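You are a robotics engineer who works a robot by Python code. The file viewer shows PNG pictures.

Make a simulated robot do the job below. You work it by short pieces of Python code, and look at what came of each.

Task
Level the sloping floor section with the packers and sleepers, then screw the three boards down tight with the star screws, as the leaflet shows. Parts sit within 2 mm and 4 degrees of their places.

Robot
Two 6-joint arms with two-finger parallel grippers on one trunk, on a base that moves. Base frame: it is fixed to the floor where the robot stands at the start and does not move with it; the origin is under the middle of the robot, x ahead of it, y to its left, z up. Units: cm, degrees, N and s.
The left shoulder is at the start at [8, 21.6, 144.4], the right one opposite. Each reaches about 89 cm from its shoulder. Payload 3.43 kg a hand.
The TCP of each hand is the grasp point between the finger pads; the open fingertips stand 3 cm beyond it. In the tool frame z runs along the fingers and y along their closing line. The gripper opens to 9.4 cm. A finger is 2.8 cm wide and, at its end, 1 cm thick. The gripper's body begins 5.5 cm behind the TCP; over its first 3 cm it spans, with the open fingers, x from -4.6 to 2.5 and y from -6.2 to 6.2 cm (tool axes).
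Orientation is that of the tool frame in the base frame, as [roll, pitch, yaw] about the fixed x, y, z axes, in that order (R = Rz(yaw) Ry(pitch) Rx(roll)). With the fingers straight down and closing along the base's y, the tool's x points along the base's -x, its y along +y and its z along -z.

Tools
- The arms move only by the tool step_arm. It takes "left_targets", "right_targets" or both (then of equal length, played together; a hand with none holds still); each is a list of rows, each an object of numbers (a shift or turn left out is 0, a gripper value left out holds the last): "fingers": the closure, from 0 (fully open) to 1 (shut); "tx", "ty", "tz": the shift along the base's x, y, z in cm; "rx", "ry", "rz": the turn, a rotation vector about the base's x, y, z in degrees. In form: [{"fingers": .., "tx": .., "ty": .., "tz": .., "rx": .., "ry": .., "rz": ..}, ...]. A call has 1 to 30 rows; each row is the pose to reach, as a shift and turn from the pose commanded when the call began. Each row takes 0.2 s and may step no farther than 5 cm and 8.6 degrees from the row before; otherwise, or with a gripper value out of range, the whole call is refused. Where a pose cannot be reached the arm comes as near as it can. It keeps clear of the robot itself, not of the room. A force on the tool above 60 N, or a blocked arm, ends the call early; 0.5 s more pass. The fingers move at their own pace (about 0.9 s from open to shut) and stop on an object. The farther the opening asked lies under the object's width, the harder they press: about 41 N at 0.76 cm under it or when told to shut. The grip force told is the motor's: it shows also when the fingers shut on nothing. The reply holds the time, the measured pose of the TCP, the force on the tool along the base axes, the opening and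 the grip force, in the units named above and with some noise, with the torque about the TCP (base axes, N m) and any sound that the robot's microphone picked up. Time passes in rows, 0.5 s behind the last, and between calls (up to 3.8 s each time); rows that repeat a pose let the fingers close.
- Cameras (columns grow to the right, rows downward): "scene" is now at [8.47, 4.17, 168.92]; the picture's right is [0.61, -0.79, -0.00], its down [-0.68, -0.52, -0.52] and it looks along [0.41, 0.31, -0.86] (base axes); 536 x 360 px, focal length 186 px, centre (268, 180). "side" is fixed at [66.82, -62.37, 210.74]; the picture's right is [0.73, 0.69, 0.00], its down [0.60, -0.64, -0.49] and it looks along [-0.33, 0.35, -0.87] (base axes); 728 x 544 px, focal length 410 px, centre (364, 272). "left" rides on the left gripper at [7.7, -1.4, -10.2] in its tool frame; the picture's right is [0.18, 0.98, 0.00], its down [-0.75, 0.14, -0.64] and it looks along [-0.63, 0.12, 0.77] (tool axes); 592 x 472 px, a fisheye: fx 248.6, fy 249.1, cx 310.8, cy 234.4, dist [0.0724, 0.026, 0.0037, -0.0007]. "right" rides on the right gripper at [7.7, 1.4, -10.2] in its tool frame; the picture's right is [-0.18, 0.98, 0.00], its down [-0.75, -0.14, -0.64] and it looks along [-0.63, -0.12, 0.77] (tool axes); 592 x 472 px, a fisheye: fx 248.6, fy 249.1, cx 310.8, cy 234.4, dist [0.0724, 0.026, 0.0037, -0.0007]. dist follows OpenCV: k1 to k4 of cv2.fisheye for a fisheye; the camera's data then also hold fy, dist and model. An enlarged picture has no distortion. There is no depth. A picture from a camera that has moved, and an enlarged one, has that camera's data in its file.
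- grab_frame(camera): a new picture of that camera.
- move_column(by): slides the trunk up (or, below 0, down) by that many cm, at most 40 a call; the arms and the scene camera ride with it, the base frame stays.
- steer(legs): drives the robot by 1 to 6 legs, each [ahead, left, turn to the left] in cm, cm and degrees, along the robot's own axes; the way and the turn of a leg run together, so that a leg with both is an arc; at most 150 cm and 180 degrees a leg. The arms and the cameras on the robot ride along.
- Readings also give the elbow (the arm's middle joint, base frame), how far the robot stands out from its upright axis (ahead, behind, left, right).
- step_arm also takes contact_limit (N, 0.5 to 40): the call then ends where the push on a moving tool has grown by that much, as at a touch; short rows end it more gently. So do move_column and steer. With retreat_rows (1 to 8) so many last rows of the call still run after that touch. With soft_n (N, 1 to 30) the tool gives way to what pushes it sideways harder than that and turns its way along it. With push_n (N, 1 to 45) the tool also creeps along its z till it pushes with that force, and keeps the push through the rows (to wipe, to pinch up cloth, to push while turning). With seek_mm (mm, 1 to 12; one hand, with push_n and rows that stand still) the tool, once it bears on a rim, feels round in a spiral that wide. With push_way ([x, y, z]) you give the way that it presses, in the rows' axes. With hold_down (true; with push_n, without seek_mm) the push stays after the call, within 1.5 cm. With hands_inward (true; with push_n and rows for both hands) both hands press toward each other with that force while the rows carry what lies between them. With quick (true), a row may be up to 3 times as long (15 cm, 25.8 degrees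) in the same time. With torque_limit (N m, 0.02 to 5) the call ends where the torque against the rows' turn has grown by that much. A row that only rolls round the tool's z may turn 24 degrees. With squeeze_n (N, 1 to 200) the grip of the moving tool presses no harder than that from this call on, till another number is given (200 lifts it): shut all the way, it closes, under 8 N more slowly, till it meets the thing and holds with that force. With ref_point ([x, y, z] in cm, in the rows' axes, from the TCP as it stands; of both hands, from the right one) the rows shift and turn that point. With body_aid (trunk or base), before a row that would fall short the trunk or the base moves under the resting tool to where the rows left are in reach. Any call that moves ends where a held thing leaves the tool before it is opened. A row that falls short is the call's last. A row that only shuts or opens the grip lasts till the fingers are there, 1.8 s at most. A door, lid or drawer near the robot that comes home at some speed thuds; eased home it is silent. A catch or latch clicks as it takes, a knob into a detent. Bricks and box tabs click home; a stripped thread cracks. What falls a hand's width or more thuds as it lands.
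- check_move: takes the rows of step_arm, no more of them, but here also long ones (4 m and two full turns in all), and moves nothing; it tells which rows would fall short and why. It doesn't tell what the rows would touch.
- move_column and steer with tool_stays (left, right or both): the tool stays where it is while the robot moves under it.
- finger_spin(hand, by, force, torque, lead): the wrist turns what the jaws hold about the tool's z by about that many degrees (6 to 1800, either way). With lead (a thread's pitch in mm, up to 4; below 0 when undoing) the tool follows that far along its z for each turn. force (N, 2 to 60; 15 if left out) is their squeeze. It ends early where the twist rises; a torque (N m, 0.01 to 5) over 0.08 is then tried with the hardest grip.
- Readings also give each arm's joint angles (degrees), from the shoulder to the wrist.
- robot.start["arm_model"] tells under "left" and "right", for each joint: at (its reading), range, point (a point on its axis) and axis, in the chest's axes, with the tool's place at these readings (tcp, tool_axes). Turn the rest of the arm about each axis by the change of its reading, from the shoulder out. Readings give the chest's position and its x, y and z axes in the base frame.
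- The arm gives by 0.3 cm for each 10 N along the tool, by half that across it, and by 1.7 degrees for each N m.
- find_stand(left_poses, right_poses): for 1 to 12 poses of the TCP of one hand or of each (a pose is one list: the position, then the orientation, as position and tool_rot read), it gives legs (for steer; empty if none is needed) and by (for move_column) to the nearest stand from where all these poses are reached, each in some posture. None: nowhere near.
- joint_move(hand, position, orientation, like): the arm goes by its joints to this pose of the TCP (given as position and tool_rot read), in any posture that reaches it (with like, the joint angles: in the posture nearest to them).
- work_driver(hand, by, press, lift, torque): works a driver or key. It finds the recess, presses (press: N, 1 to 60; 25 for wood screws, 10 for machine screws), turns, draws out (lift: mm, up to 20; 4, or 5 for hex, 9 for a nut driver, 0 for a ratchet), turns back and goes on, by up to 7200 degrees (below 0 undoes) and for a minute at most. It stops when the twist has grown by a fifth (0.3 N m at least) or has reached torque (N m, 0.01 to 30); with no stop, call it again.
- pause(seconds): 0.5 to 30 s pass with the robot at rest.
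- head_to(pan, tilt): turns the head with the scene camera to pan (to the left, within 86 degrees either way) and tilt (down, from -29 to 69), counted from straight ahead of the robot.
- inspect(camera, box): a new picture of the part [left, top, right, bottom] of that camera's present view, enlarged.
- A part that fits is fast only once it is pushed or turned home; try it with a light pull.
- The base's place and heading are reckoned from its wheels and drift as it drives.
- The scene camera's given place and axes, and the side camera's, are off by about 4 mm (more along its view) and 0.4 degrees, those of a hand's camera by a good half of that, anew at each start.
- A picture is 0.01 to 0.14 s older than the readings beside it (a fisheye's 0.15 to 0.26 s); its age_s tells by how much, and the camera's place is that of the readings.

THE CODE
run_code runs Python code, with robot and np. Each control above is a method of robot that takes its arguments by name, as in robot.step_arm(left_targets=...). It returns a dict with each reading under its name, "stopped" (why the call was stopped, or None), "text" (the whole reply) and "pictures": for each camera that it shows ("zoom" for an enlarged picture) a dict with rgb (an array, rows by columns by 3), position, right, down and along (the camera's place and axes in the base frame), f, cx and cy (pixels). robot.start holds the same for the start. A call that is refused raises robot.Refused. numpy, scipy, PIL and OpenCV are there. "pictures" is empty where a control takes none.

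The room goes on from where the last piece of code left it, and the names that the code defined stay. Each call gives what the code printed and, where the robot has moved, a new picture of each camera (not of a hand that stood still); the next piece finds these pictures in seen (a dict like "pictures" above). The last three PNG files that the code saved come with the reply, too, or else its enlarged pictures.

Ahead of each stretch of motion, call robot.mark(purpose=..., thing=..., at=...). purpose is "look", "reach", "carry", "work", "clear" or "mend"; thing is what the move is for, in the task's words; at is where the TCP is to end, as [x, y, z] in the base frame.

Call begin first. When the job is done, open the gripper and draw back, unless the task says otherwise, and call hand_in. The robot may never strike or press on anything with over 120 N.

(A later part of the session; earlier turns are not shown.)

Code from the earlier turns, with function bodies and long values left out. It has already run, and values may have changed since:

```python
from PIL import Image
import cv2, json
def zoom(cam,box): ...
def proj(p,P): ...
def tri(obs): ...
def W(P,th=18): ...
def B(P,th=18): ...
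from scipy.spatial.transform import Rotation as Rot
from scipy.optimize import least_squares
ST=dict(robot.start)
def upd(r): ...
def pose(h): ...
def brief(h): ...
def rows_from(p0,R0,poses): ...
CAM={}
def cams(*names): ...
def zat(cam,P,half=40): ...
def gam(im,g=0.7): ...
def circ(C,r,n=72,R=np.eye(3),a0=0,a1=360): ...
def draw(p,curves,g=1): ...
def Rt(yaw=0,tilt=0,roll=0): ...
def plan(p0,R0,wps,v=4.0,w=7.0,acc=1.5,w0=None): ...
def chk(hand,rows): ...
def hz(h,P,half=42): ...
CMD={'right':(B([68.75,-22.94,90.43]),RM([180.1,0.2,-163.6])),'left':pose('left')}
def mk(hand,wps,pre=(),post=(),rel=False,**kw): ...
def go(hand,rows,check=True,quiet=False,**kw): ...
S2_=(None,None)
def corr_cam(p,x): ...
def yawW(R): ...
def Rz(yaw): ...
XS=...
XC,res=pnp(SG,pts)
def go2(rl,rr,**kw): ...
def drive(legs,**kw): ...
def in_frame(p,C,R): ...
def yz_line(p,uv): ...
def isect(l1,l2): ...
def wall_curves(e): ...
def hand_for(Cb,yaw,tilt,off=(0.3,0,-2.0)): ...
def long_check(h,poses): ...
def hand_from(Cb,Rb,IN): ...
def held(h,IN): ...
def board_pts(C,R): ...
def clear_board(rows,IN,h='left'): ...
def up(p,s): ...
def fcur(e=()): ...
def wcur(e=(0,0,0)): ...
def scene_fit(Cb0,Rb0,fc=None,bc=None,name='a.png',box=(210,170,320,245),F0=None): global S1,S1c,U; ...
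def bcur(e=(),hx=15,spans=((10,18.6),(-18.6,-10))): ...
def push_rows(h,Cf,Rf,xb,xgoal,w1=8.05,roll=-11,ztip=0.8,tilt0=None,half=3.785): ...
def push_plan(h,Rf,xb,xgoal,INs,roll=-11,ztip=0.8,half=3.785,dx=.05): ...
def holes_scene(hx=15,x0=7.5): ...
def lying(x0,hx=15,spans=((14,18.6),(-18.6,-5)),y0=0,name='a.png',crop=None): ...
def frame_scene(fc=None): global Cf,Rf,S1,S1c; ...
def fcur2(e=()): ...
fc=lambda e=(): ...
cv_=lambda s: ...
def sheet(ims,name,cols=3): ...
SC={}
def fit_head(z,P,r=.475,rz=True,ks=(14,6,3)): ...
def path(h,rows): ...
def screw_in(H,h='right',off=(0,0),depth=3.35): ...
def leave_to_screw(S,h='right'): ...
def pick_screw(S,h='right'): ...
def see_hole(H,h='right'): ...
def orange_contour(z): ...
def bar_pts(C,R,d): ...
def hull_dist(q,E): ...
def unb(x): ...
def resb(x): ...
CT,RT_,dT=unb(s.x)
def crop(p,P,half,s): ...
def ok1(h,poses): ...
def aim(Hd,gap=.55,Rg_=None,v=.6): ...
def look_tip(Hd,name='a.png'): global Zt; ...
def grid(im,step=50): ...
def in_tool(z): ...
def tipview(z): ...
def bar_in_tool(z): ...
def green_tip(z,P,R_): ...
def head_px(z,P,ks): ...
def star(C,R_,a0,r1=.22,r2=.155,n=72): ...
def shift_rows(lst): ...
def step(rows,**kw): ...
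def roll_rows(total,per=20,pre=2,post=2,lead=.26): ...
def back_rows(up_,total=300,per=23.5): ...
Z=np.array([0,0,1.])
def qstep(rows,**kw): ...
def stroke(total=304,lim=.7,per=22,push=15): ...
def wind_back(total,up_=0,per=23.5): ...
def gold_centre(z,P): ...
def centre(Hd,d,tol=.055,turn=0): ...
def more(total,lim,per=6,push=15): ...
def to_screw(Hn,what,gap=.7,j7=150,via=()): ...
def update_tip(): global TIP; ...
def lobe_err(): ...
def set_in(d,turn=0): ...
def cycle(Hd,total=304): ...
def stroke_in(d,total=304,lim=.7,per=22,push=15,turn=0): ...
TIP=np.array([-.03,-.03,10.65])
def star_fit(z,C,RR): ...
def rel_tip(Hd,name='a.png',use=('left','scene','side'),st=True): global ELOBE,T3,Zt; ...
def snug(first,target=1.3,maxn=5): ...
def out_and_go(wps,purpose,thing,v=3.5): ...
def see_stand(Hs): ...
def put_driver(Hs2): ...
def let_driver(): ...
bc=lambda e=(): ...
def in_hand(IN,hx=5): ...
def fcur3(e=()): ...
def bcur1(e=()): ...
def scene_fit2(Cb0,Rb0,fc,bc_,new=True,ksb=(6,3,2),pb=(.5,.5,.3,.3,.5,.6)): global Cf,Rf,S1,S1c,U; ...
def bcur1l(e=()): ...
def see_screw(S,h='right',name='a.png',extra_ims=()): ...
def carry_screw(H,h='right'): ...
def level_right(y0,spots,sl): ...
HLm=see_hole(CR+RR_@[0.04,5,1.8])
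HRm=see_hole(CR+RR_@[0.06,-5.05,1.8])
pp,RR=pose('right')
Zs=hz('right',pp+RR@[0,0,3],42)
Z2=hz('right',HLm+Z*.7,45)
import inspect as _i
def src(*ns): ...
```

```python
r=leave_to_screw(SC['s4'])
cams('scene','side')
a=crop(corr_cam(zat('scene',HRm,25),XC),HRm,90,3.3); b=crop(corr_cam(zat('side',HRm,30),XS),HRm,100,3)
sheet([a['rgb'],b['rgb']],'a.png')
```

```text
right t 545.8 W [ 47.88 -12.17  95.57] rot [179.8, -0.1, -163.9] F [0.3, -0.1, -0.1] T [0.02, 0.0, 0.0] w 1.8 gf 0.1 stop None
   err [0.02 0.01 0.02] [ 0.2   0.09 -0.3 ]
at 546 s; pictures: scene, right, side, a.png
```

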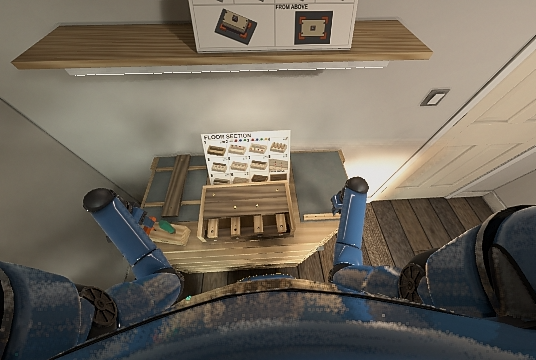

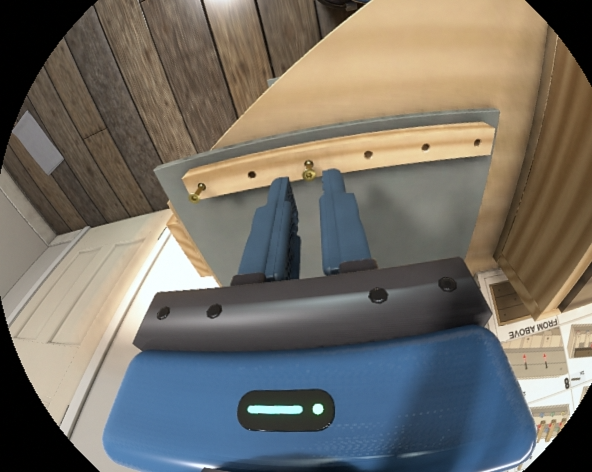

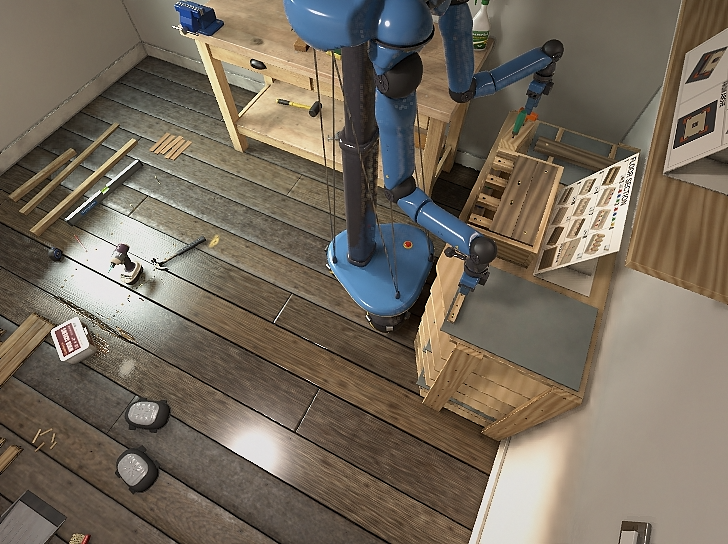

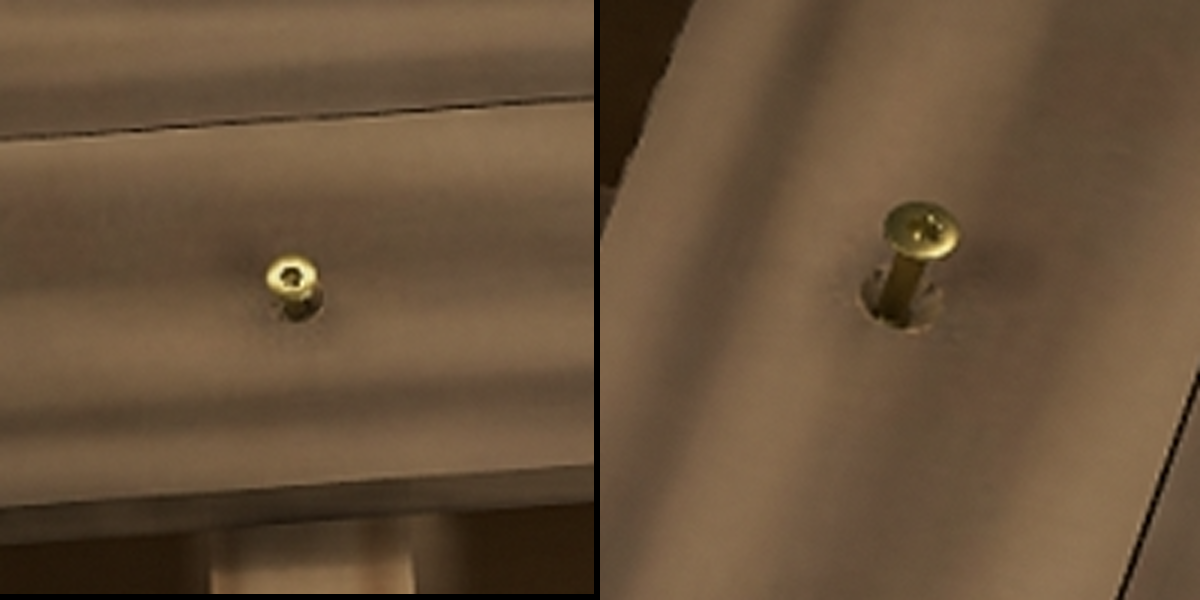

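```python
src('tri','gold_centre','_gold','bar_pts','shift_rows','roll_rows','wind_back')
HD={}
ims=[]
for k,H in(('L',HLm),('R',HRm)):
    a=crop(corr_cam(zat('scene',H,20),XC),H+Z*.6,45,6.6); b=crop(corr_cam(zat('side',H,25),XS),H+Z*.6,75,4)
    Ca=gold_centre(a,H+Z*1.25); Cb=gold_centre(b,H+Z*1.25)
    print(k,W(H),W(Ca),W(Cb))
    ims+=[draw(a,[circ(Ca,.47,24),circ(np.r_[Ca[:2],Ca[2]-1.25],.515,24)],.8),draw(b,[circ(Cb,.47,24),circ(np.r_[Cb[:2],Cb[2]-1.25],.515,24)],.8)]
    HD[k]=(Ca,Cb)
sheet(ims,'a.png',2)
pp,RR=pose('left'); z=hz('left',pp+RR@[1,0,5],70); Image.fromarray(z['rgb']).save('b.png')
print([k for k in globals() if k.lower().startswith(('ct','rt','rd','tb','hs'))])
```

```text
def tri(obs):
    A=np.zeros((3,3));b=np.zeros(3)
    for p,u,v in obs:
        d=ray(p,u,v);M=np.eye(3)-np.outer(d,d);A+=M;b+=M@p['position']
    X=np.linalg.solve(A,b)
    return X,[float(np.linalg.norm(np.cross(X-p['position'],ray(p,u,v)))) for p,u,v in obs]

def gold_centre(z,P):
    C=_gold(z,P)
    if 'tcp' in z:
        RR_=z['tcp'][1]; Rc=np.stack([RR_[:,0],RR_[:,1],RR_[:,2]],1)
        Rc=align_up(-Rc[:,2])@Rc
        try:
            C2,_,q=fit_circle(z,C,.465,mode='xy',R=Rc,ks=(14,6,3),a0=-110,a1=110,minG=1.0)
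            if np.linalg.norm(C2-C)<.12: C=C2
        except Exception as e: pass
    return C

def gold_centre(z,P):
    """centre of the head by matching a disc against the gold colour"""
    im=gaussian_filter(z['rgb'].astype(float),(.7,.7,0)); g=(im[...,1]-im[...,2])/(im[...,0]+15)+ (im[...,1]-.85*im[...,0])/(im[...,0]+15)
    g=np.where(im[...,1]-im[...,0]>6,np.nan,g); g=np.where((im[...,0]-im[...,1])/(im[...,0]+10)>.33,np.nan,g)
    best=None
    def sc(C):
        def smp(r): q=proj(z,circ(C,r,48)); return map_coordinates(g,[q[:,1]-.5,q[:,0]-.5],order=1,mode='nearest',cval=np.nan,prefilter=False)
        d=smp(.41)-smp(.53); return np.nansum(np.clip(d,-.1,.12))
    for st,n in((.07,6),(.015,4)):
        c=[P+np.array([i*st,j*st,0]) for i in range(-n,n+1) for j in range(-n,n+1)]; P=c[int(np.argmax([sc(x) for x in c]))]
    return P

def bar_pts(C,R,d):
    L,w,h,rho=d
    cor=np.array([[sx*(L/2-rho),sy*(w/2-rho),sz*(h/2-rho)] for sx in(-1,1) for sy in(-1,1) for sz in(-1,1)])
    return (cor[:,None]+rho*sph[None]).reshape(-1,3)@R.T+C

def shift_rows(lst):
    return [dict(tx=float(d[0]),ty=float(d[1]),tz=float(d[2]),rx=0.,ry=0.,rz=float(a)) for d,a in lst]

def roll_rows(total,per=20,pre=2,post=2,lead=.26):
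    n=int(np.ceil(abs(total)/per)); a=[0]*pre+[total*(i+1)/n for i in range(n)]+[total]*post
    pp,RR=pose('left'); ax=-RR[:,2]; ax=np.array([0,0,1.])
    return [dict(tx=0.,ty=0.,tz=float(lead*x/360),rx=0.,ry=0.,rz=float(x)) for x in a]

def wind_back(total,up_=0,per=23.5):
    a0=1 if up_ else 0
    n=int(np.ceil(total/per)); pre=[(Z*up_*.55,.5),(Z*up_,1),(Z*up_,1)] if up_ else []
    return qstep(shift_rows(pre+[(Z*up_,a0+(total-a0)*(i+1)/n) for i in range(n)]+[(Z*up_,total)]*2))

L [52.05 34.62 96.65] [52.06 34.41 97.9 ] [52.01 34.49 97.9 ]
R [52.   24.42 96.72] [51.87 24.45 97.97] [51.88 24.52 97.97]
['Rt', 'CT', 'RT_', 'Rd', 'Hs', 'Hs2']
at 546 s; pictures: a.png, b.png
```

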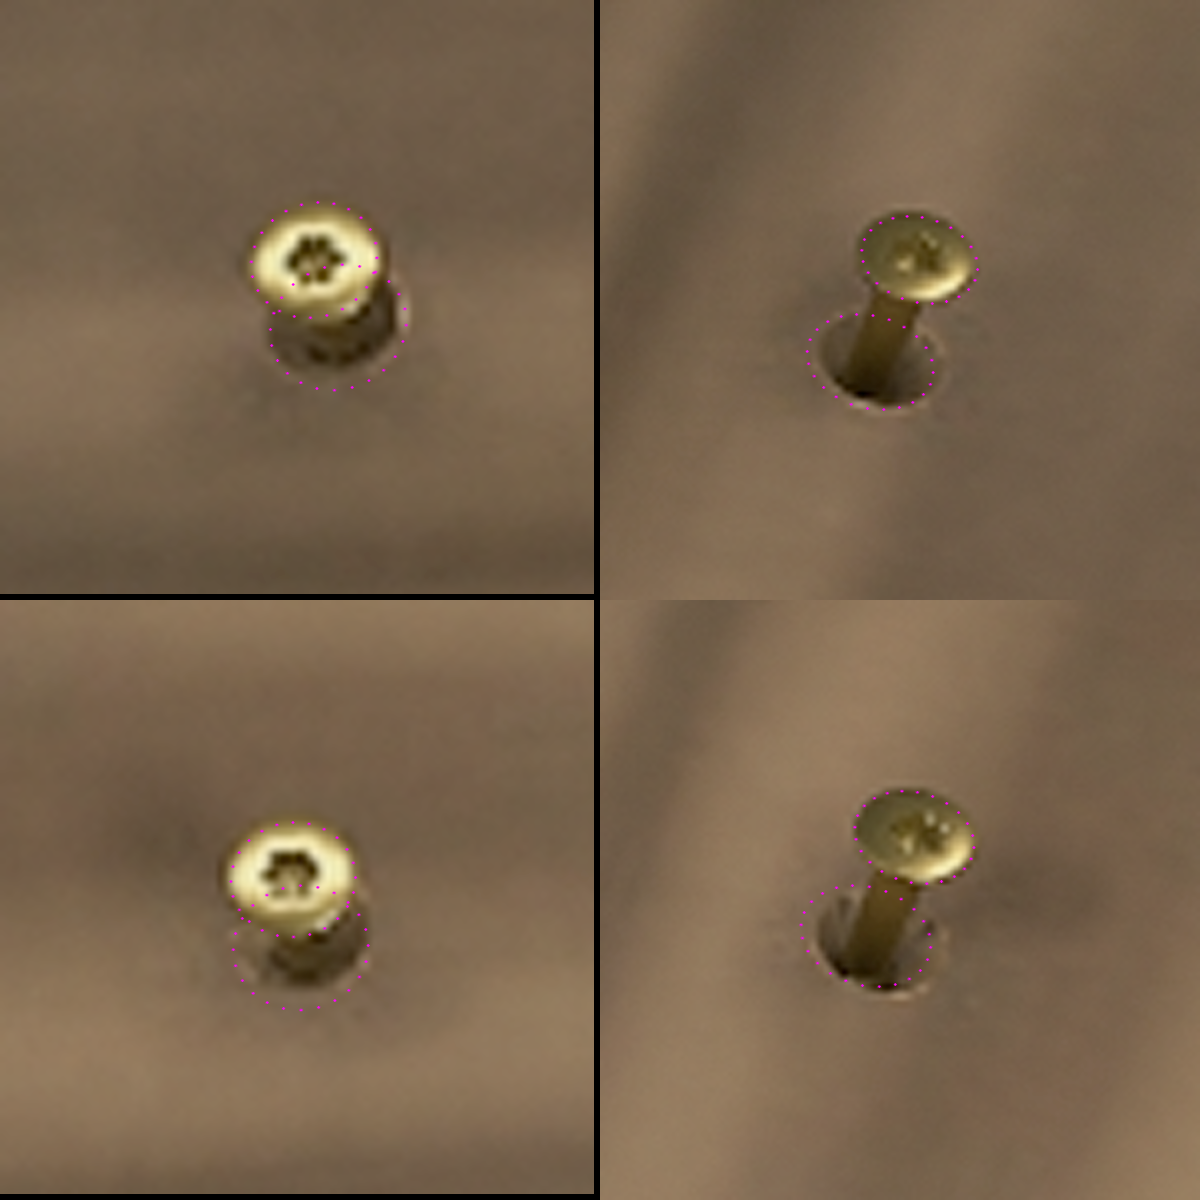

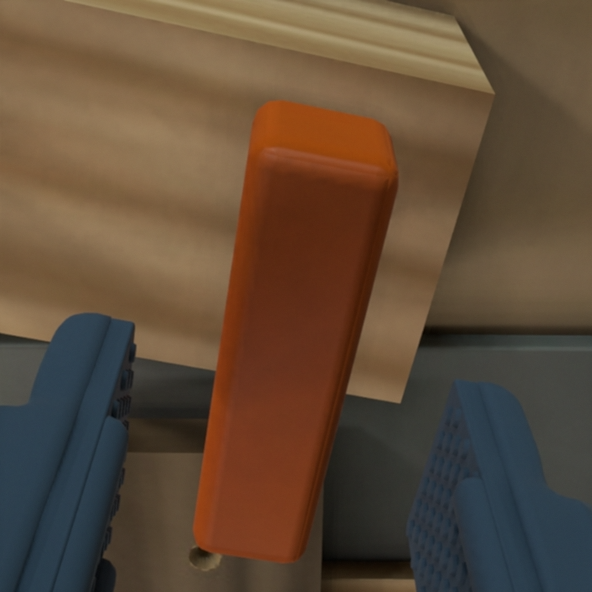

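```python
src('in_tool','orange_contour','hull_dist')
def see_bar(C0,yaw0,half=75):
    z=hz('left',C0,half); E=orange_contour(z)[::2]
    un=lambda x:(C0+x[:3],Rz(yaw0+x[3]))
    f=lambda x:np.r_[hull_dist(proj(z,bar_pts(*un(x),dT)),E)+.5,x[2]*10]
    s=least_squares(f,[0,0,0,0],loss='cauchy',f_scale=1); C,R=un(s.x)
    print('bar',W(C),'yaw',yaw0+s.x[3],'res',np.median(np.abs(s.fun)))
    Q=proj(z,bar_pts(C,R,dT)); hl=cv2.convexHull(Q.astype(np.float32))[:,0]
    im=z['rgb'].copy()
    for q in hl: cv2.circle(im,(int(q[0]),int(q[1])),1,(0,255,255),-1)
    Image.fromarray(im).save('a.png'); return C,yaw0+s.x[3]
Cbar,ybar=see_bar(B([46.0,70.0,98.53]),-12.25)
print(W(CT), TIP)
```

```text
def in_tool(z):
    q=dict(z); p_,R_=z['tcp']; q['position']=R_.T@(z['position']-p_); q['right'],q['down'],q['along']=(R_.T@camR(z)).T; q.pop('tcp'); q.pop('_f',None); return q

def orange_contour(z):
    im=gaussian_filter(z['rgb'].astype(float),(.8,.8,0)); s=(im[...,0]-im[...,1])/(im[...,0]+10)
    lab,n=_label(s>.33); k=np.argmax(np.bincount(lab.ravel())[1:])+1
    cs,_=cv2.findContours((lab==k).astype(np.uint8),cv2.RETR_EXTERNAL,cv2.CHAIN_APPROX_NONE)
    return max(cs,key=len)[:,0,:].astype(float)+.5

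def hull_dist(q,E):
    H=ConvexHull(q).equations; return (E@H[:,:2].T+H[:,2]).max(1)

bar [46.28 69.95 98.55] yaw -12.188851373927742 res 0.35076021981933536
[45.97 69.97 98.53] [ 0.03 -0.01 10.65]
at 546 s; pictures: a.png
```

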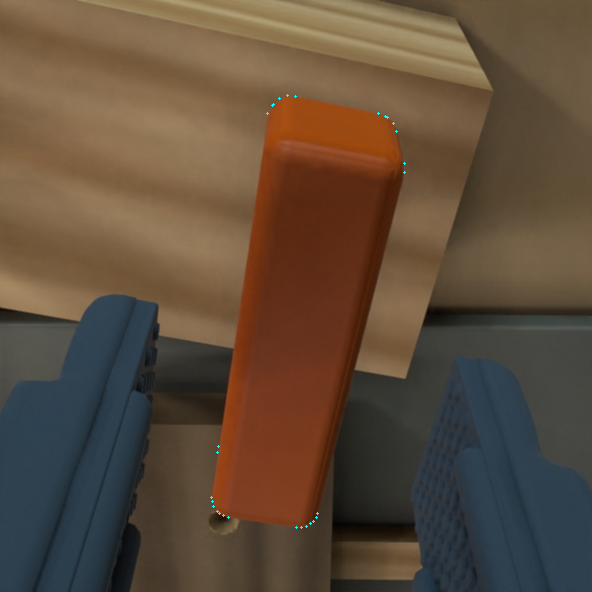

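```python
Rd=Rt(-12.2)
p=np.r_[Cbar[:2],97.45]-Rd@[.09,0,0]
CMD['left']=pose('left'); pp,RR=CMD['left']
print(long_check('left',[(p,Rd)]))
robot.mark(purpose='reach',thing='T-handle star driver',at=p.tolist())
r=go('left',mk('left',[(np.r_[p[:2],pp[2]-2],Rd,1),(p,Rd)],rel=True,v=1.5,post=S2_),contact_limit=6)
pp,RR=pose('left'); print(bar_in_tool(hz('left',pp+RR@[2,0,-1.2],85)))
```

```text
every row is in reach
left t 548.8 W [46.37 70.08 97.5 ] rot [-179.7, -0.1, -174.1] F [-0.5, 0.4, 0.0] T [0.01, 0.02, -0.01] w 4.58 gf 0.1 stop None
   err [-0.    0.15  0.05] [-0.27  0.16  0.1 ]
(array([ 0.19, -0.09, -1.01, -0.61,  0.86, -0.1 ]), np.float64(0.31701816366029334))
at 549 s; pictures: scene, left, side, 1384_zoom.png
```

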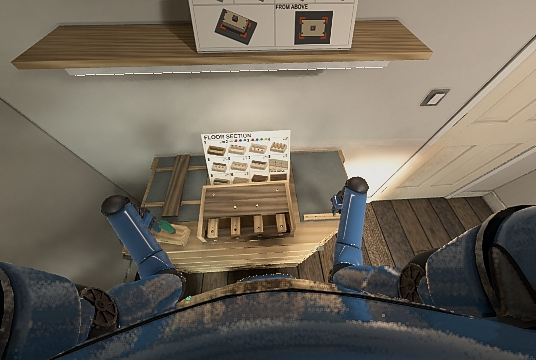

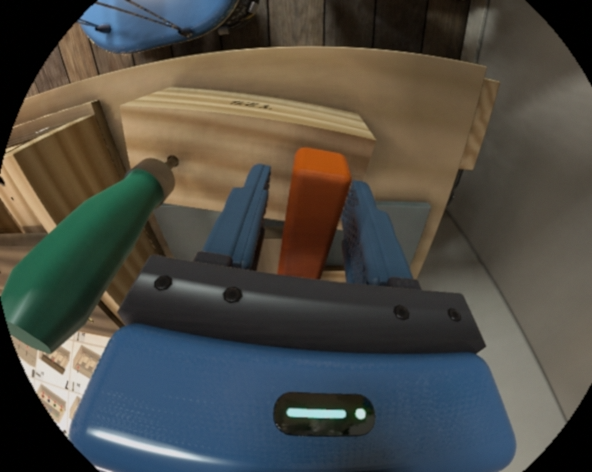

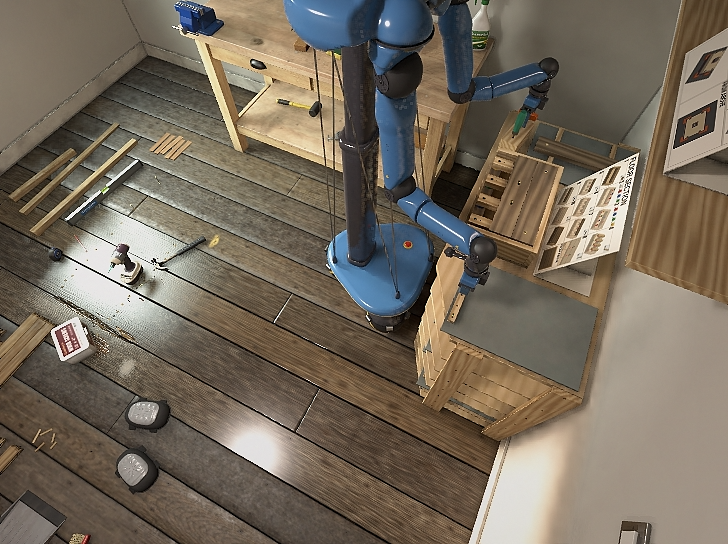

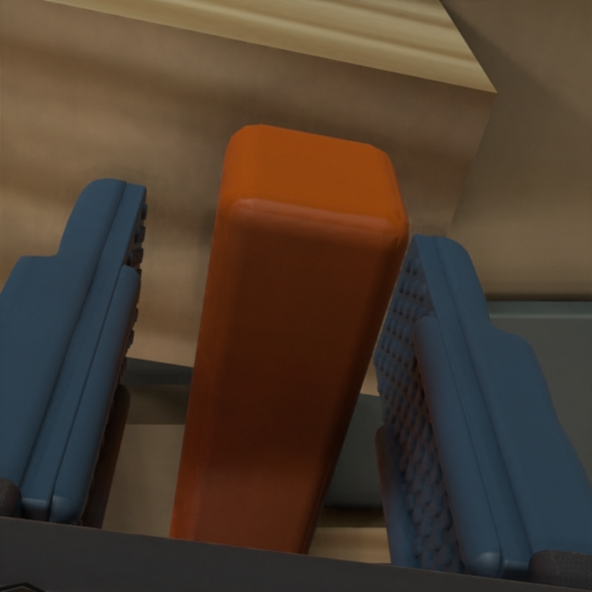

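```python
c=RR@np.array([.1,-.09,0.05])
rows=shift_rows([(c,0),(c,0),(c,0),(c,0)]); rows[1]['fingers']=1.0
r=qstep(rows,squeeze_n=200); brief('left')
pp,RR=pose('left'); print(bar_in_tool(hz('left',pp+RR@[2,0,-1.2],85)))
```

```text
t 550.5 z 97.4 F [0.8, 0.5, -0.1] Tz 0.0 j7 -50.1 w 2.57 []
left t 550.5 W [46.32 69.89 97.4 ] rot [-179.7, -0.1, -174.1] F [0.8, 0.5, -0.1] T [0.04, 0.04, 0.0] w 2.57 gf 41.3 stop None
(array([ 0.1 ,  0.01, -1.2 , -1.27, -0.95, -1.18]), np.float64(0.5067650713658338))
at 551 s; pictures: scene, left, side, 1387_zoom.png
```

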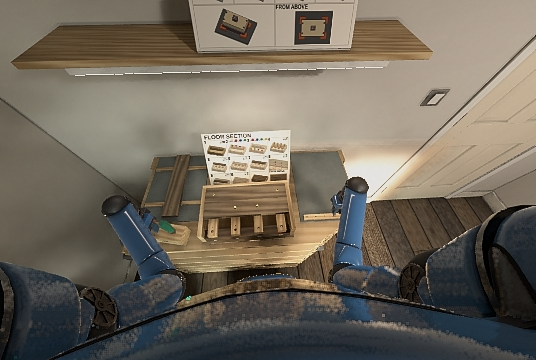

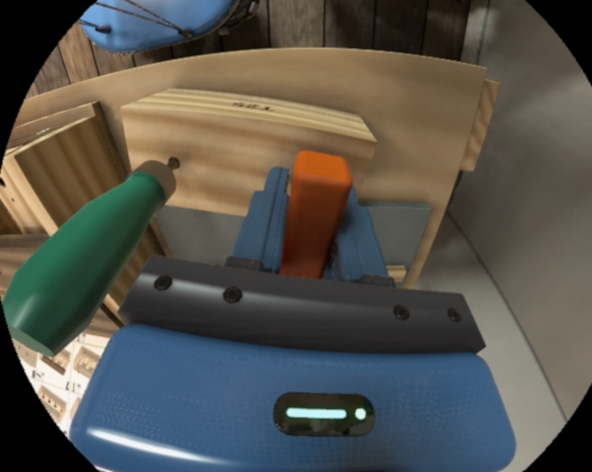

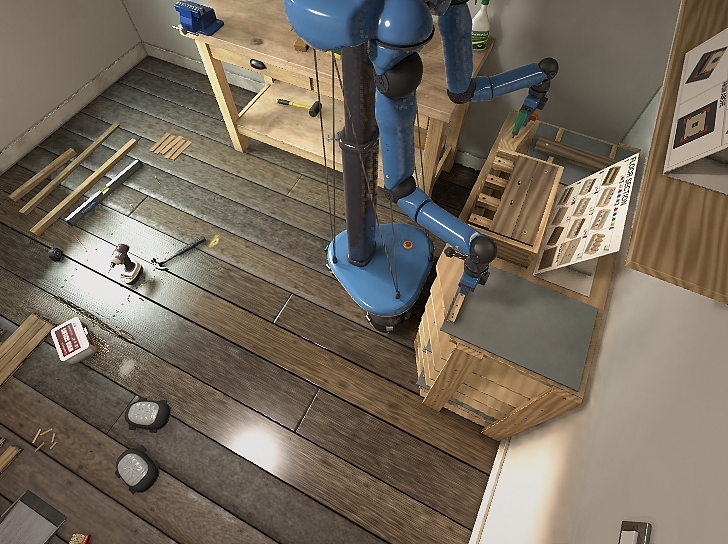

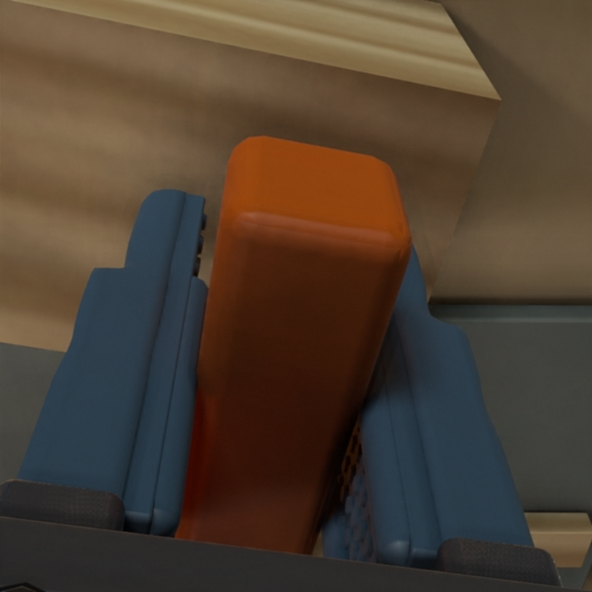

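```python
TIP=np.array([0,0.02,10.75])
cams('scene','side'); sc_=corr_cam(CAM['scene'],XC); sd_=corr_cam(CAM['side'],XS)
print('shelf right front corner',[W(x) if i==0 else x for i,x in enumerate(tri([(sc_,432,52),(sd_,627,266)]))])
pp,RR=pose('left')
HdL=np.r_[(HD['L'][0][:2]+HD['L'][1][:2])/2,97.92]; HdR=np.r_[(HD['R'][0][:2]+HD['R'][1][:2])/2,97.97]
def Rty(yaw,tilt,az):
    """hand yaw with an outward tilt towards azimuth az"""
    return Rot.from_rotvec(-tilt*(Rz(az)@[0,1,0]),degrees=True).as_matrix()@Rt(yaw)
p1=pp+Z*7.1
Pend=B([W(HdL)[0]+14.5,W(HdL)[1],110.0])
wps=[(p1+Z*.4,RR,.4),(B([53,69.3,107]),Rty(5,6,32),4),(B([62,58,109.3]),Rty(55,3,15),6),(B([66,46,110]),Rt(100),5),(Pend,Rt(144),0)]
CMD['left']=(pp,RR)
rows1=mk('left',[(p1,RR)],v=1.5,acc=.8)
ps=plan(p1,RR,wps,v=4,w=8.2,acc=1.2); print(len(ps))
allr=rows_from(pp,RR,[(p1,RR,None)]+ps)
print(chk('left',allr[:30]))
for p,R,_ in ps[::2]:
    t=W(p+R@TIP); cam=W(p+R@[9.5,-1.4,-10.2]); print(W(p),'tip',t,'cam',cam,'yaw',round(yawW(-R)),'green',round(np.hypot(*(W(p)[:2]-[44.3,60.9])),1))
```

```text
shelf right front corner [array([ 70.28, -28.14, 149.55]), [0.4856596248324943, 0.48565962483250874]]
23
every row is in reach
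[ 46.73  69.85 105.03] tip [46.76 69.85 94.28] cam [ 37.1   70.32 115.2 ] yaw -11 green 9.3
[ 50.64  69.49 106.26] tip [51.26 69.84 95.53] cam [ 40.54  67.95 115.84] yaw -1 green 10.7
[ 54.81  67.03 107.46] tip [55.64 67.59 96.76] cam [ 45.23  62.73 116.74] yaw 15 green 12.2
[ 57.72  63.38 108.21] tip [58.4  63.8  97.49] cam [ 49.69  56.88 117.67] yaw 31 green 13.6
[ 60.59  59.7  108.94] tip [61.15 59.96 98.2 ] cam [ 54.66  51.54 118.65] yaw 47 green 16.3
[ 62.74  55.7  109.43] tip [63.15 55.86 98.68] cam [ 59.36  46.42 119.36] yaw 64 green 19.2
[ 64.2   51.39 109.69] tip [64.41 51.51 98.94] cam [ 63.68  41.68 119.77] yaw 80 green 22.1
[ 65.57  47.08 109.92] tip [65.6  47.11 99.17] cam [ 67.9   37.74 120.1 ] yaw 96 green 25.4
[ 66.15  42.8  110.  ] tip [66.13 42.79 99.25] cam [ 71.03  34.53 120.2 ] yaw 112 green 28.4
[ 66.34  38.54 110.  ] tip [66.33 38.53 99.25] cam [ 73.35  31.97 120.2 ] yaw 128 green 31.4
[ 66.49  35.47 110.  ] tip [66.47 35.46 99.25] cam [ 74.67  30.45 120.2 ] yaw 140 green 33.7
[ 66.53  34.45 110.  ] tip [66.52 34.43 99.25] cam [ 75.04  30.   120.2 ] yaw 144 green 34.6
at 551 s; pictures: scene, side
```

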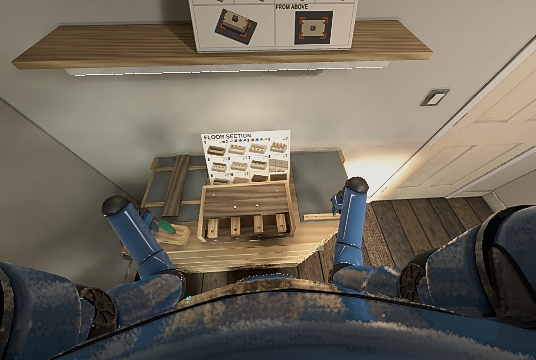

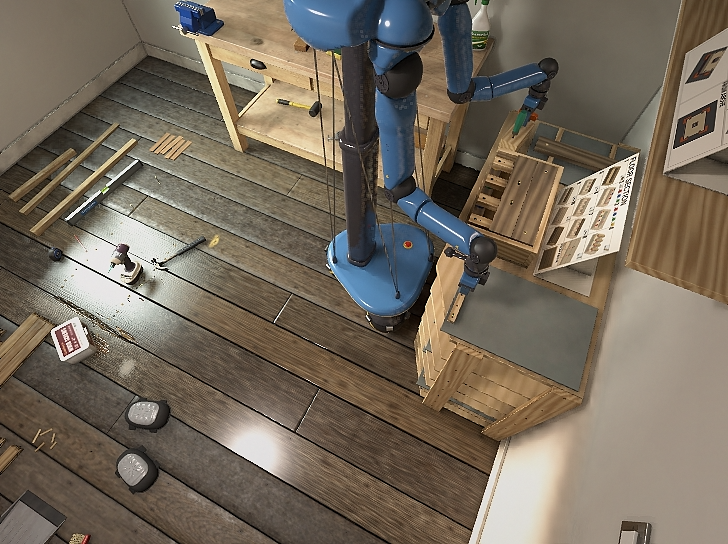

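```python
am=robot.start['arm_model']['left']
tcp=np.array(am['tcp']); ax=np.array(am['tool_axes'])
print(am.keys())
for j in (am['joints'] if 'joints' in am else []): print(j, np.round(np.linalg.norm(np.array(j['point'])-tcp),1))
pr,_=pose('right'); X,e=tri([(sc_,356,186),(sd_,483,249)]); print('right wrist ball',W(X),e,'above tcp',X[2]-pr[2])
z=zoom('side',[560,120,728,300]); Image.fromarray(z['rgb']).save('a.png')
```

```text
dict_keys(['at', 'range', 'point', 'axis', 'slides', 'tcp', 'tool_axes'])
right wrist ball [ 47.8  -12.   116.64] [0.11636704756863295, 0.1163670475686196] above tcp 21.05847436400626
at 551 s; pictures: a.png
```

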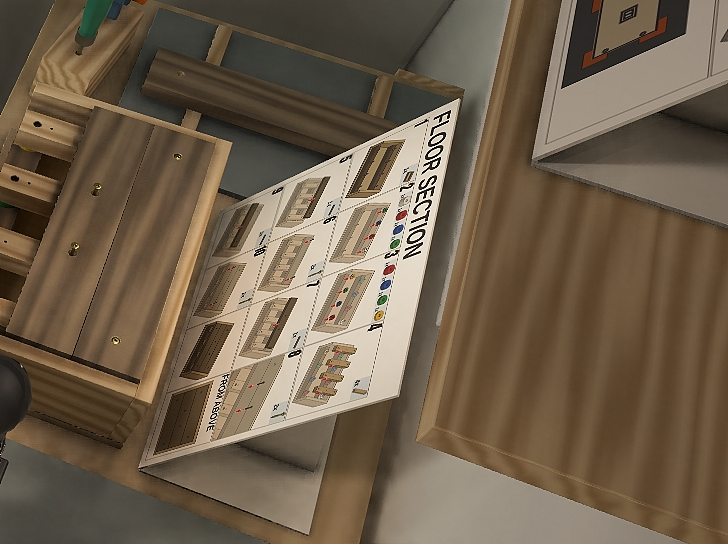

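```python
robot.mark(purpose='carry',thing='T-handle star driver, to the middle board\'s left screw',at=(HdL+Z*11.5).tolist())
r=go('left',rows1,contact_limit=8)
assert not r['stopped']
update_tip()
rows=rows_from(*CMD['left'],ps)
r=go('left',rows); print(ST['left_joint angles'])
```

```text
left t 553.8 W [ 46.15  69.81 104.44] rot [-179.7, -0.1, -174.1] F [-0.5, -0.4, -1.0] T [-0.02, 0.02, -0.02] w 2.57 gf 41.0 stop None
   err [-0.17 -0.07 -0.06] [0. 0. 0.]
   tip in tool [ 0.02  0.08 10.75]
left t 558.6 W [ 66.33  34.46 109.89] rot [179.7, 0.1, -18.1] F [0.4, 0.0, -0.6] T [0.01, 0.0, -0.03] w 2.57 gf 40.5 stop None
   err [-0.21  0.01 -0.11] [-0.18  0.26 -0.1 ]
[-11.6, 32.0, 0.0, 80.3, 0.3, -112.5, 155.5]
at 559 s; pictures: scene, left, side, 1396_zoom.png
```

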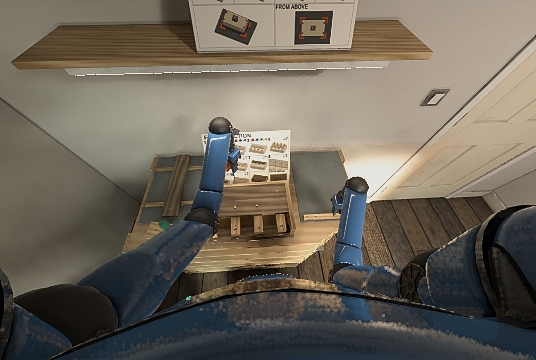

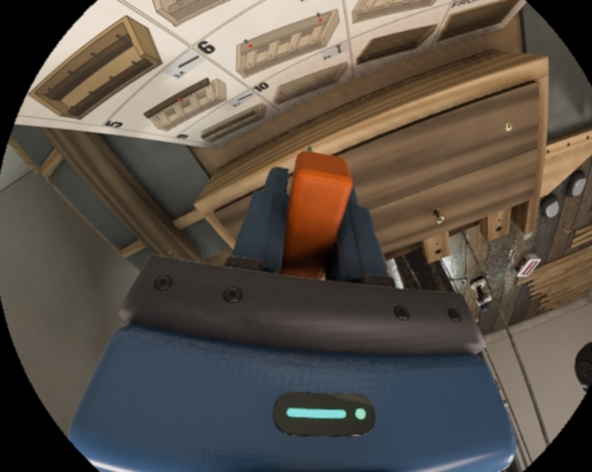

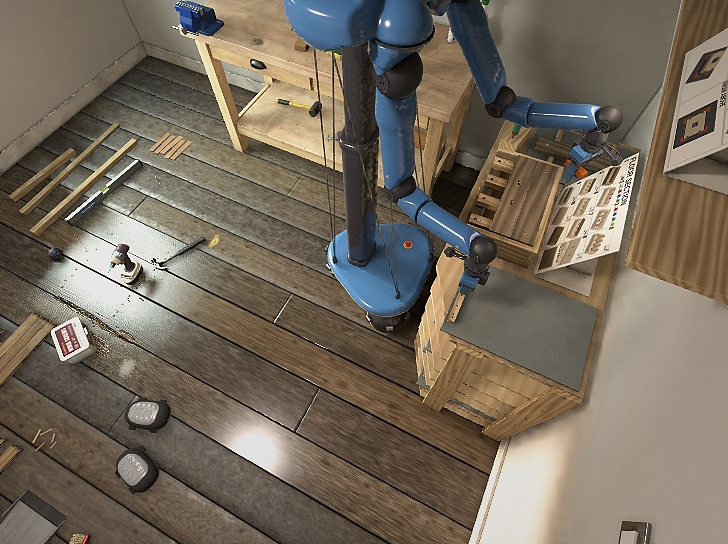

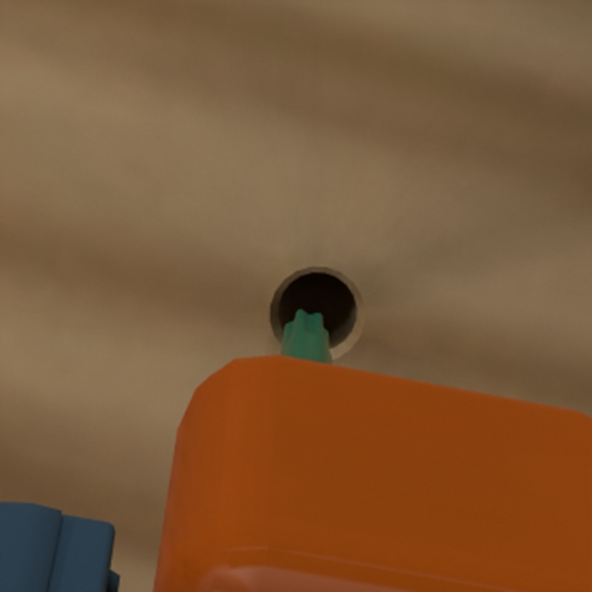

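```python
drive([[-14.3,0,0]])
upd(robot.pause(seconds=1.0))
for h in('left','right'): CMD[h]=pose(h); brief(h)
Hd=HdL.copy(); update_tip(); d=rel_tip(Hd)
```

```text
left t 560.5 W [ 51.9   34.34 109.94] rot [179.8, -0.1, -18.2] F [0.9, -1.0, -0.7] T [0.04, 0.0, 0.0] w 2.57 gf 40.9 stop None
right t 560.5 W [ 33.43 -12.2   95.53] rot [180.0, 0.1, -164.1] F [0.0, 0.1, -0.4] T [0.0, 0.01, -0.01] w 1.8 gf 0.1 stop None
base [-7.88 23.74] 18.0 chest [ -8.22  23.6  150.49]
left t 561.5 W [ 52.22  34.43 109.84] rot [179.7, 0.0, -18.2] F [-0.7, -0.2, 0.1] T [-0.03, -0.01, 0.01] w 2.57 gf 40.8 stop None
right t 561.5 W [ 33.81 -12.27  95.48] rot [180.0, 0.0, -164.1] F [0.2, 0.3, -0.3] T [0.02, -0.02, -0.02] w 1.8 gf 0.0 stop None
   tip in tool [ 0.01  0.07 10.75]
tip-head [ 0.08 -0.08  1.21] res 0.026 head by reading [52.08 34.4  97.88] lobe turn -22 score 3.59
at 562 s; pictures: scene, right, left, side, a.png
```

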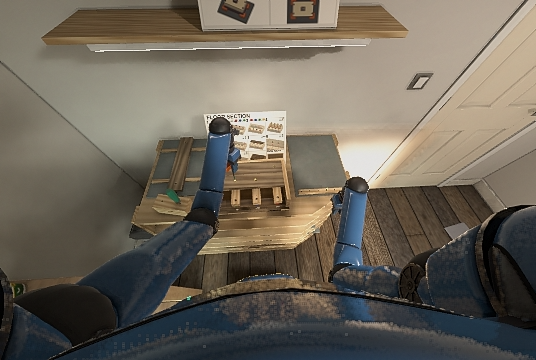

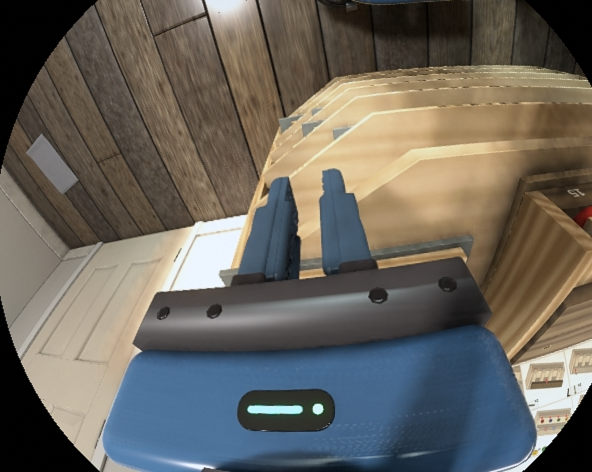

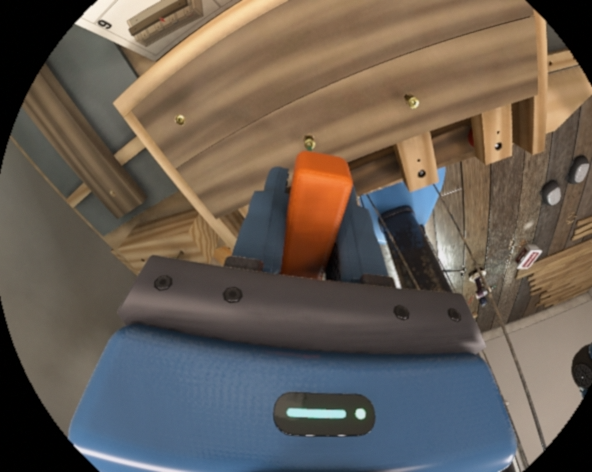

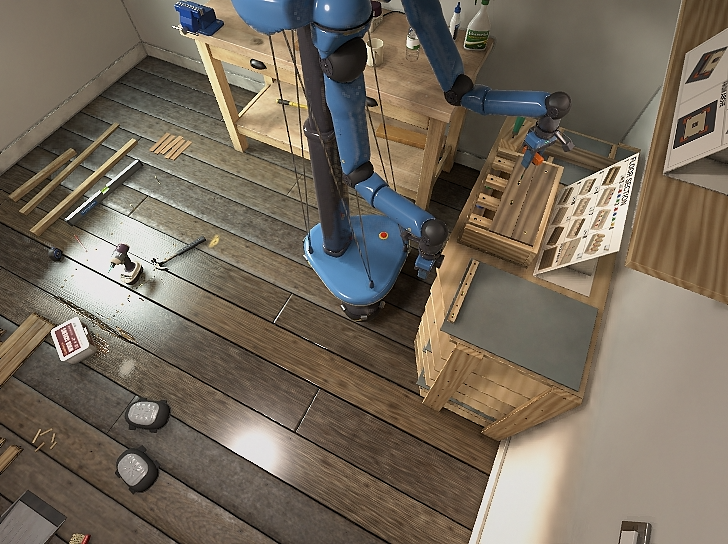

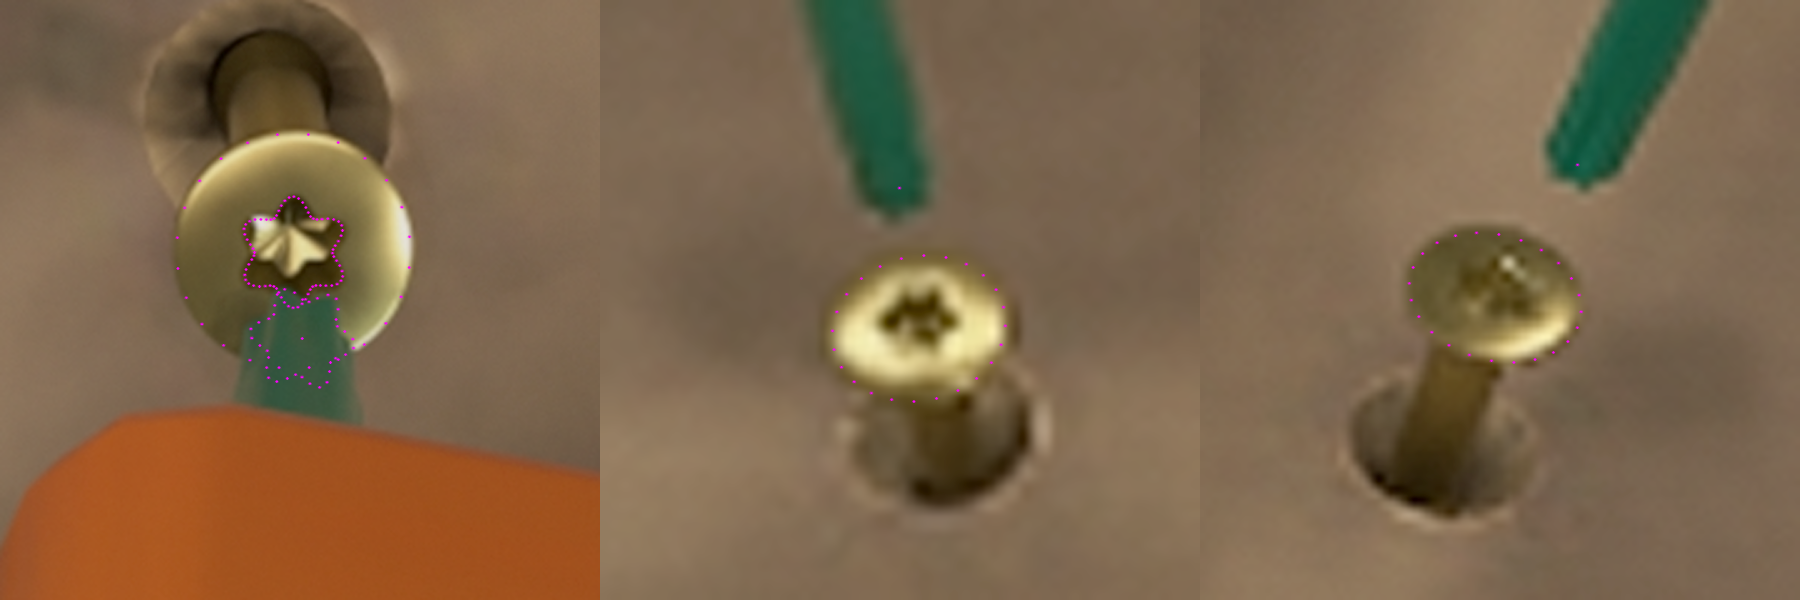

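```python
def near(d,turn,gap=.4):
    c=np.r_[-d[:2],0]-Z*(d[2]-gap); k=max(2,int(np.ceil(abs(turn)/8)))
    pp,RR=pose('left'); e=RR@np.r_[TIP[:2],0]; c=c+e-Rot.from_euler('z',turn,degrees=True).apply(e)
    lst=[(c*(i+1)/k,turn*(i+1)/k) for i in range(k)]; lst+=[lst[-1]]*2
    return qstep(shift_rows(lst))
robot.mark(purpose='work',thing="the middle board's left star screw",at=(Hd+Z*9.2).tolist())
near(d,ELOBE)
update_tip(); d=rel_tip(Hd); e=lobe_err()
```

```text
t 562.6 z 109.24 F [-0.4, -0.7, -1.3] Tz -0.04 j7 133.2 w 2.57 []
   tip in tool [ 0.    0.07 10.75]
tip-head [-0.02  0.01  0.55] res 0.028 head by reading [52.   34.48 97.94] lobe turn 0 score 2.28
   lobe turn 2.0 contrast 1.15
at 563 s; pictures: scene, left, side, a.png
```

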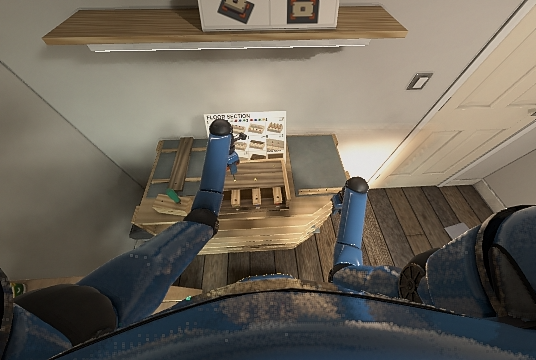

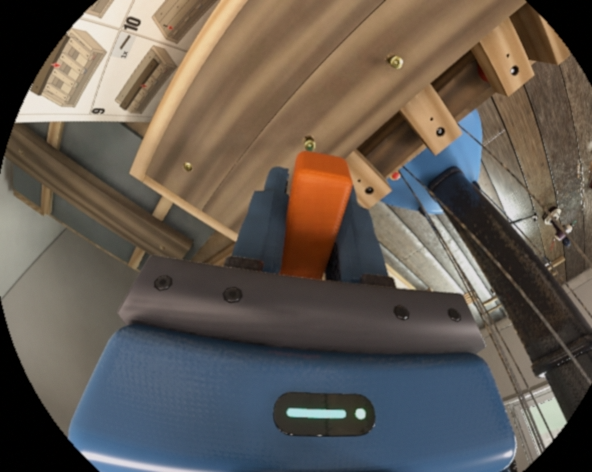

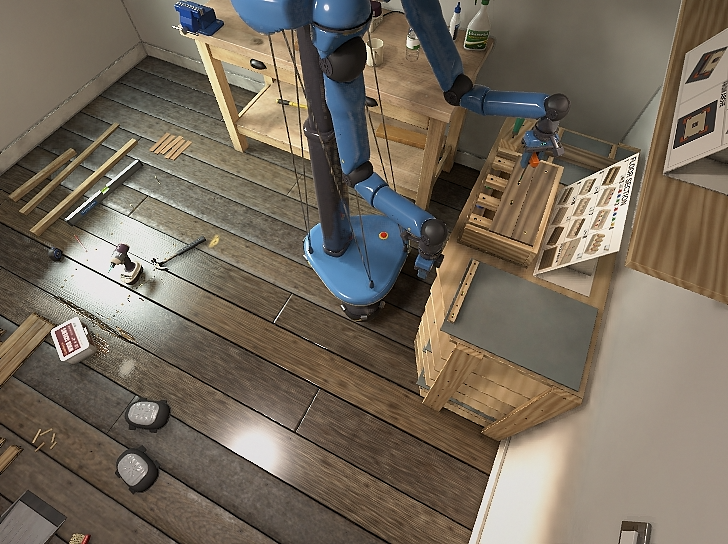

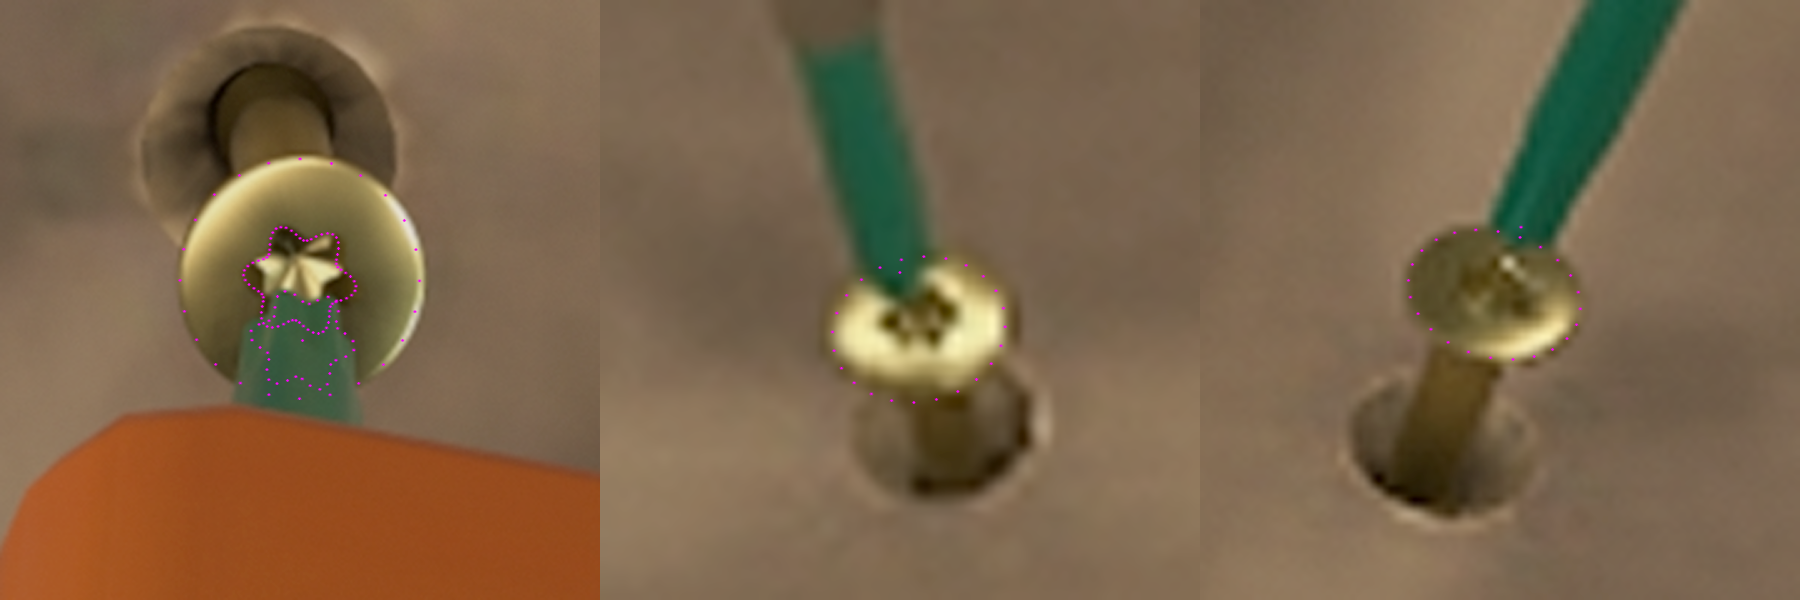

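```python
ok=set_in(d,0); print(ok)
d=rel_tip(Hd,st=False)
```

```text
t 564.3 z 108.56 F [0.0, 0.9, 1.1] Tz -0.01 j7 133.4 w 2.57 ['stopped in row 6 (left hand): the force on the tool changed by as much as was asked; the commanded pose now li']
False
tip-head [ 0.01 -0.04 -0.01] res 0.031 head by reading [51.88 34.44 97.82]
at 564 s; pictures: scene, left, side, a.png
```

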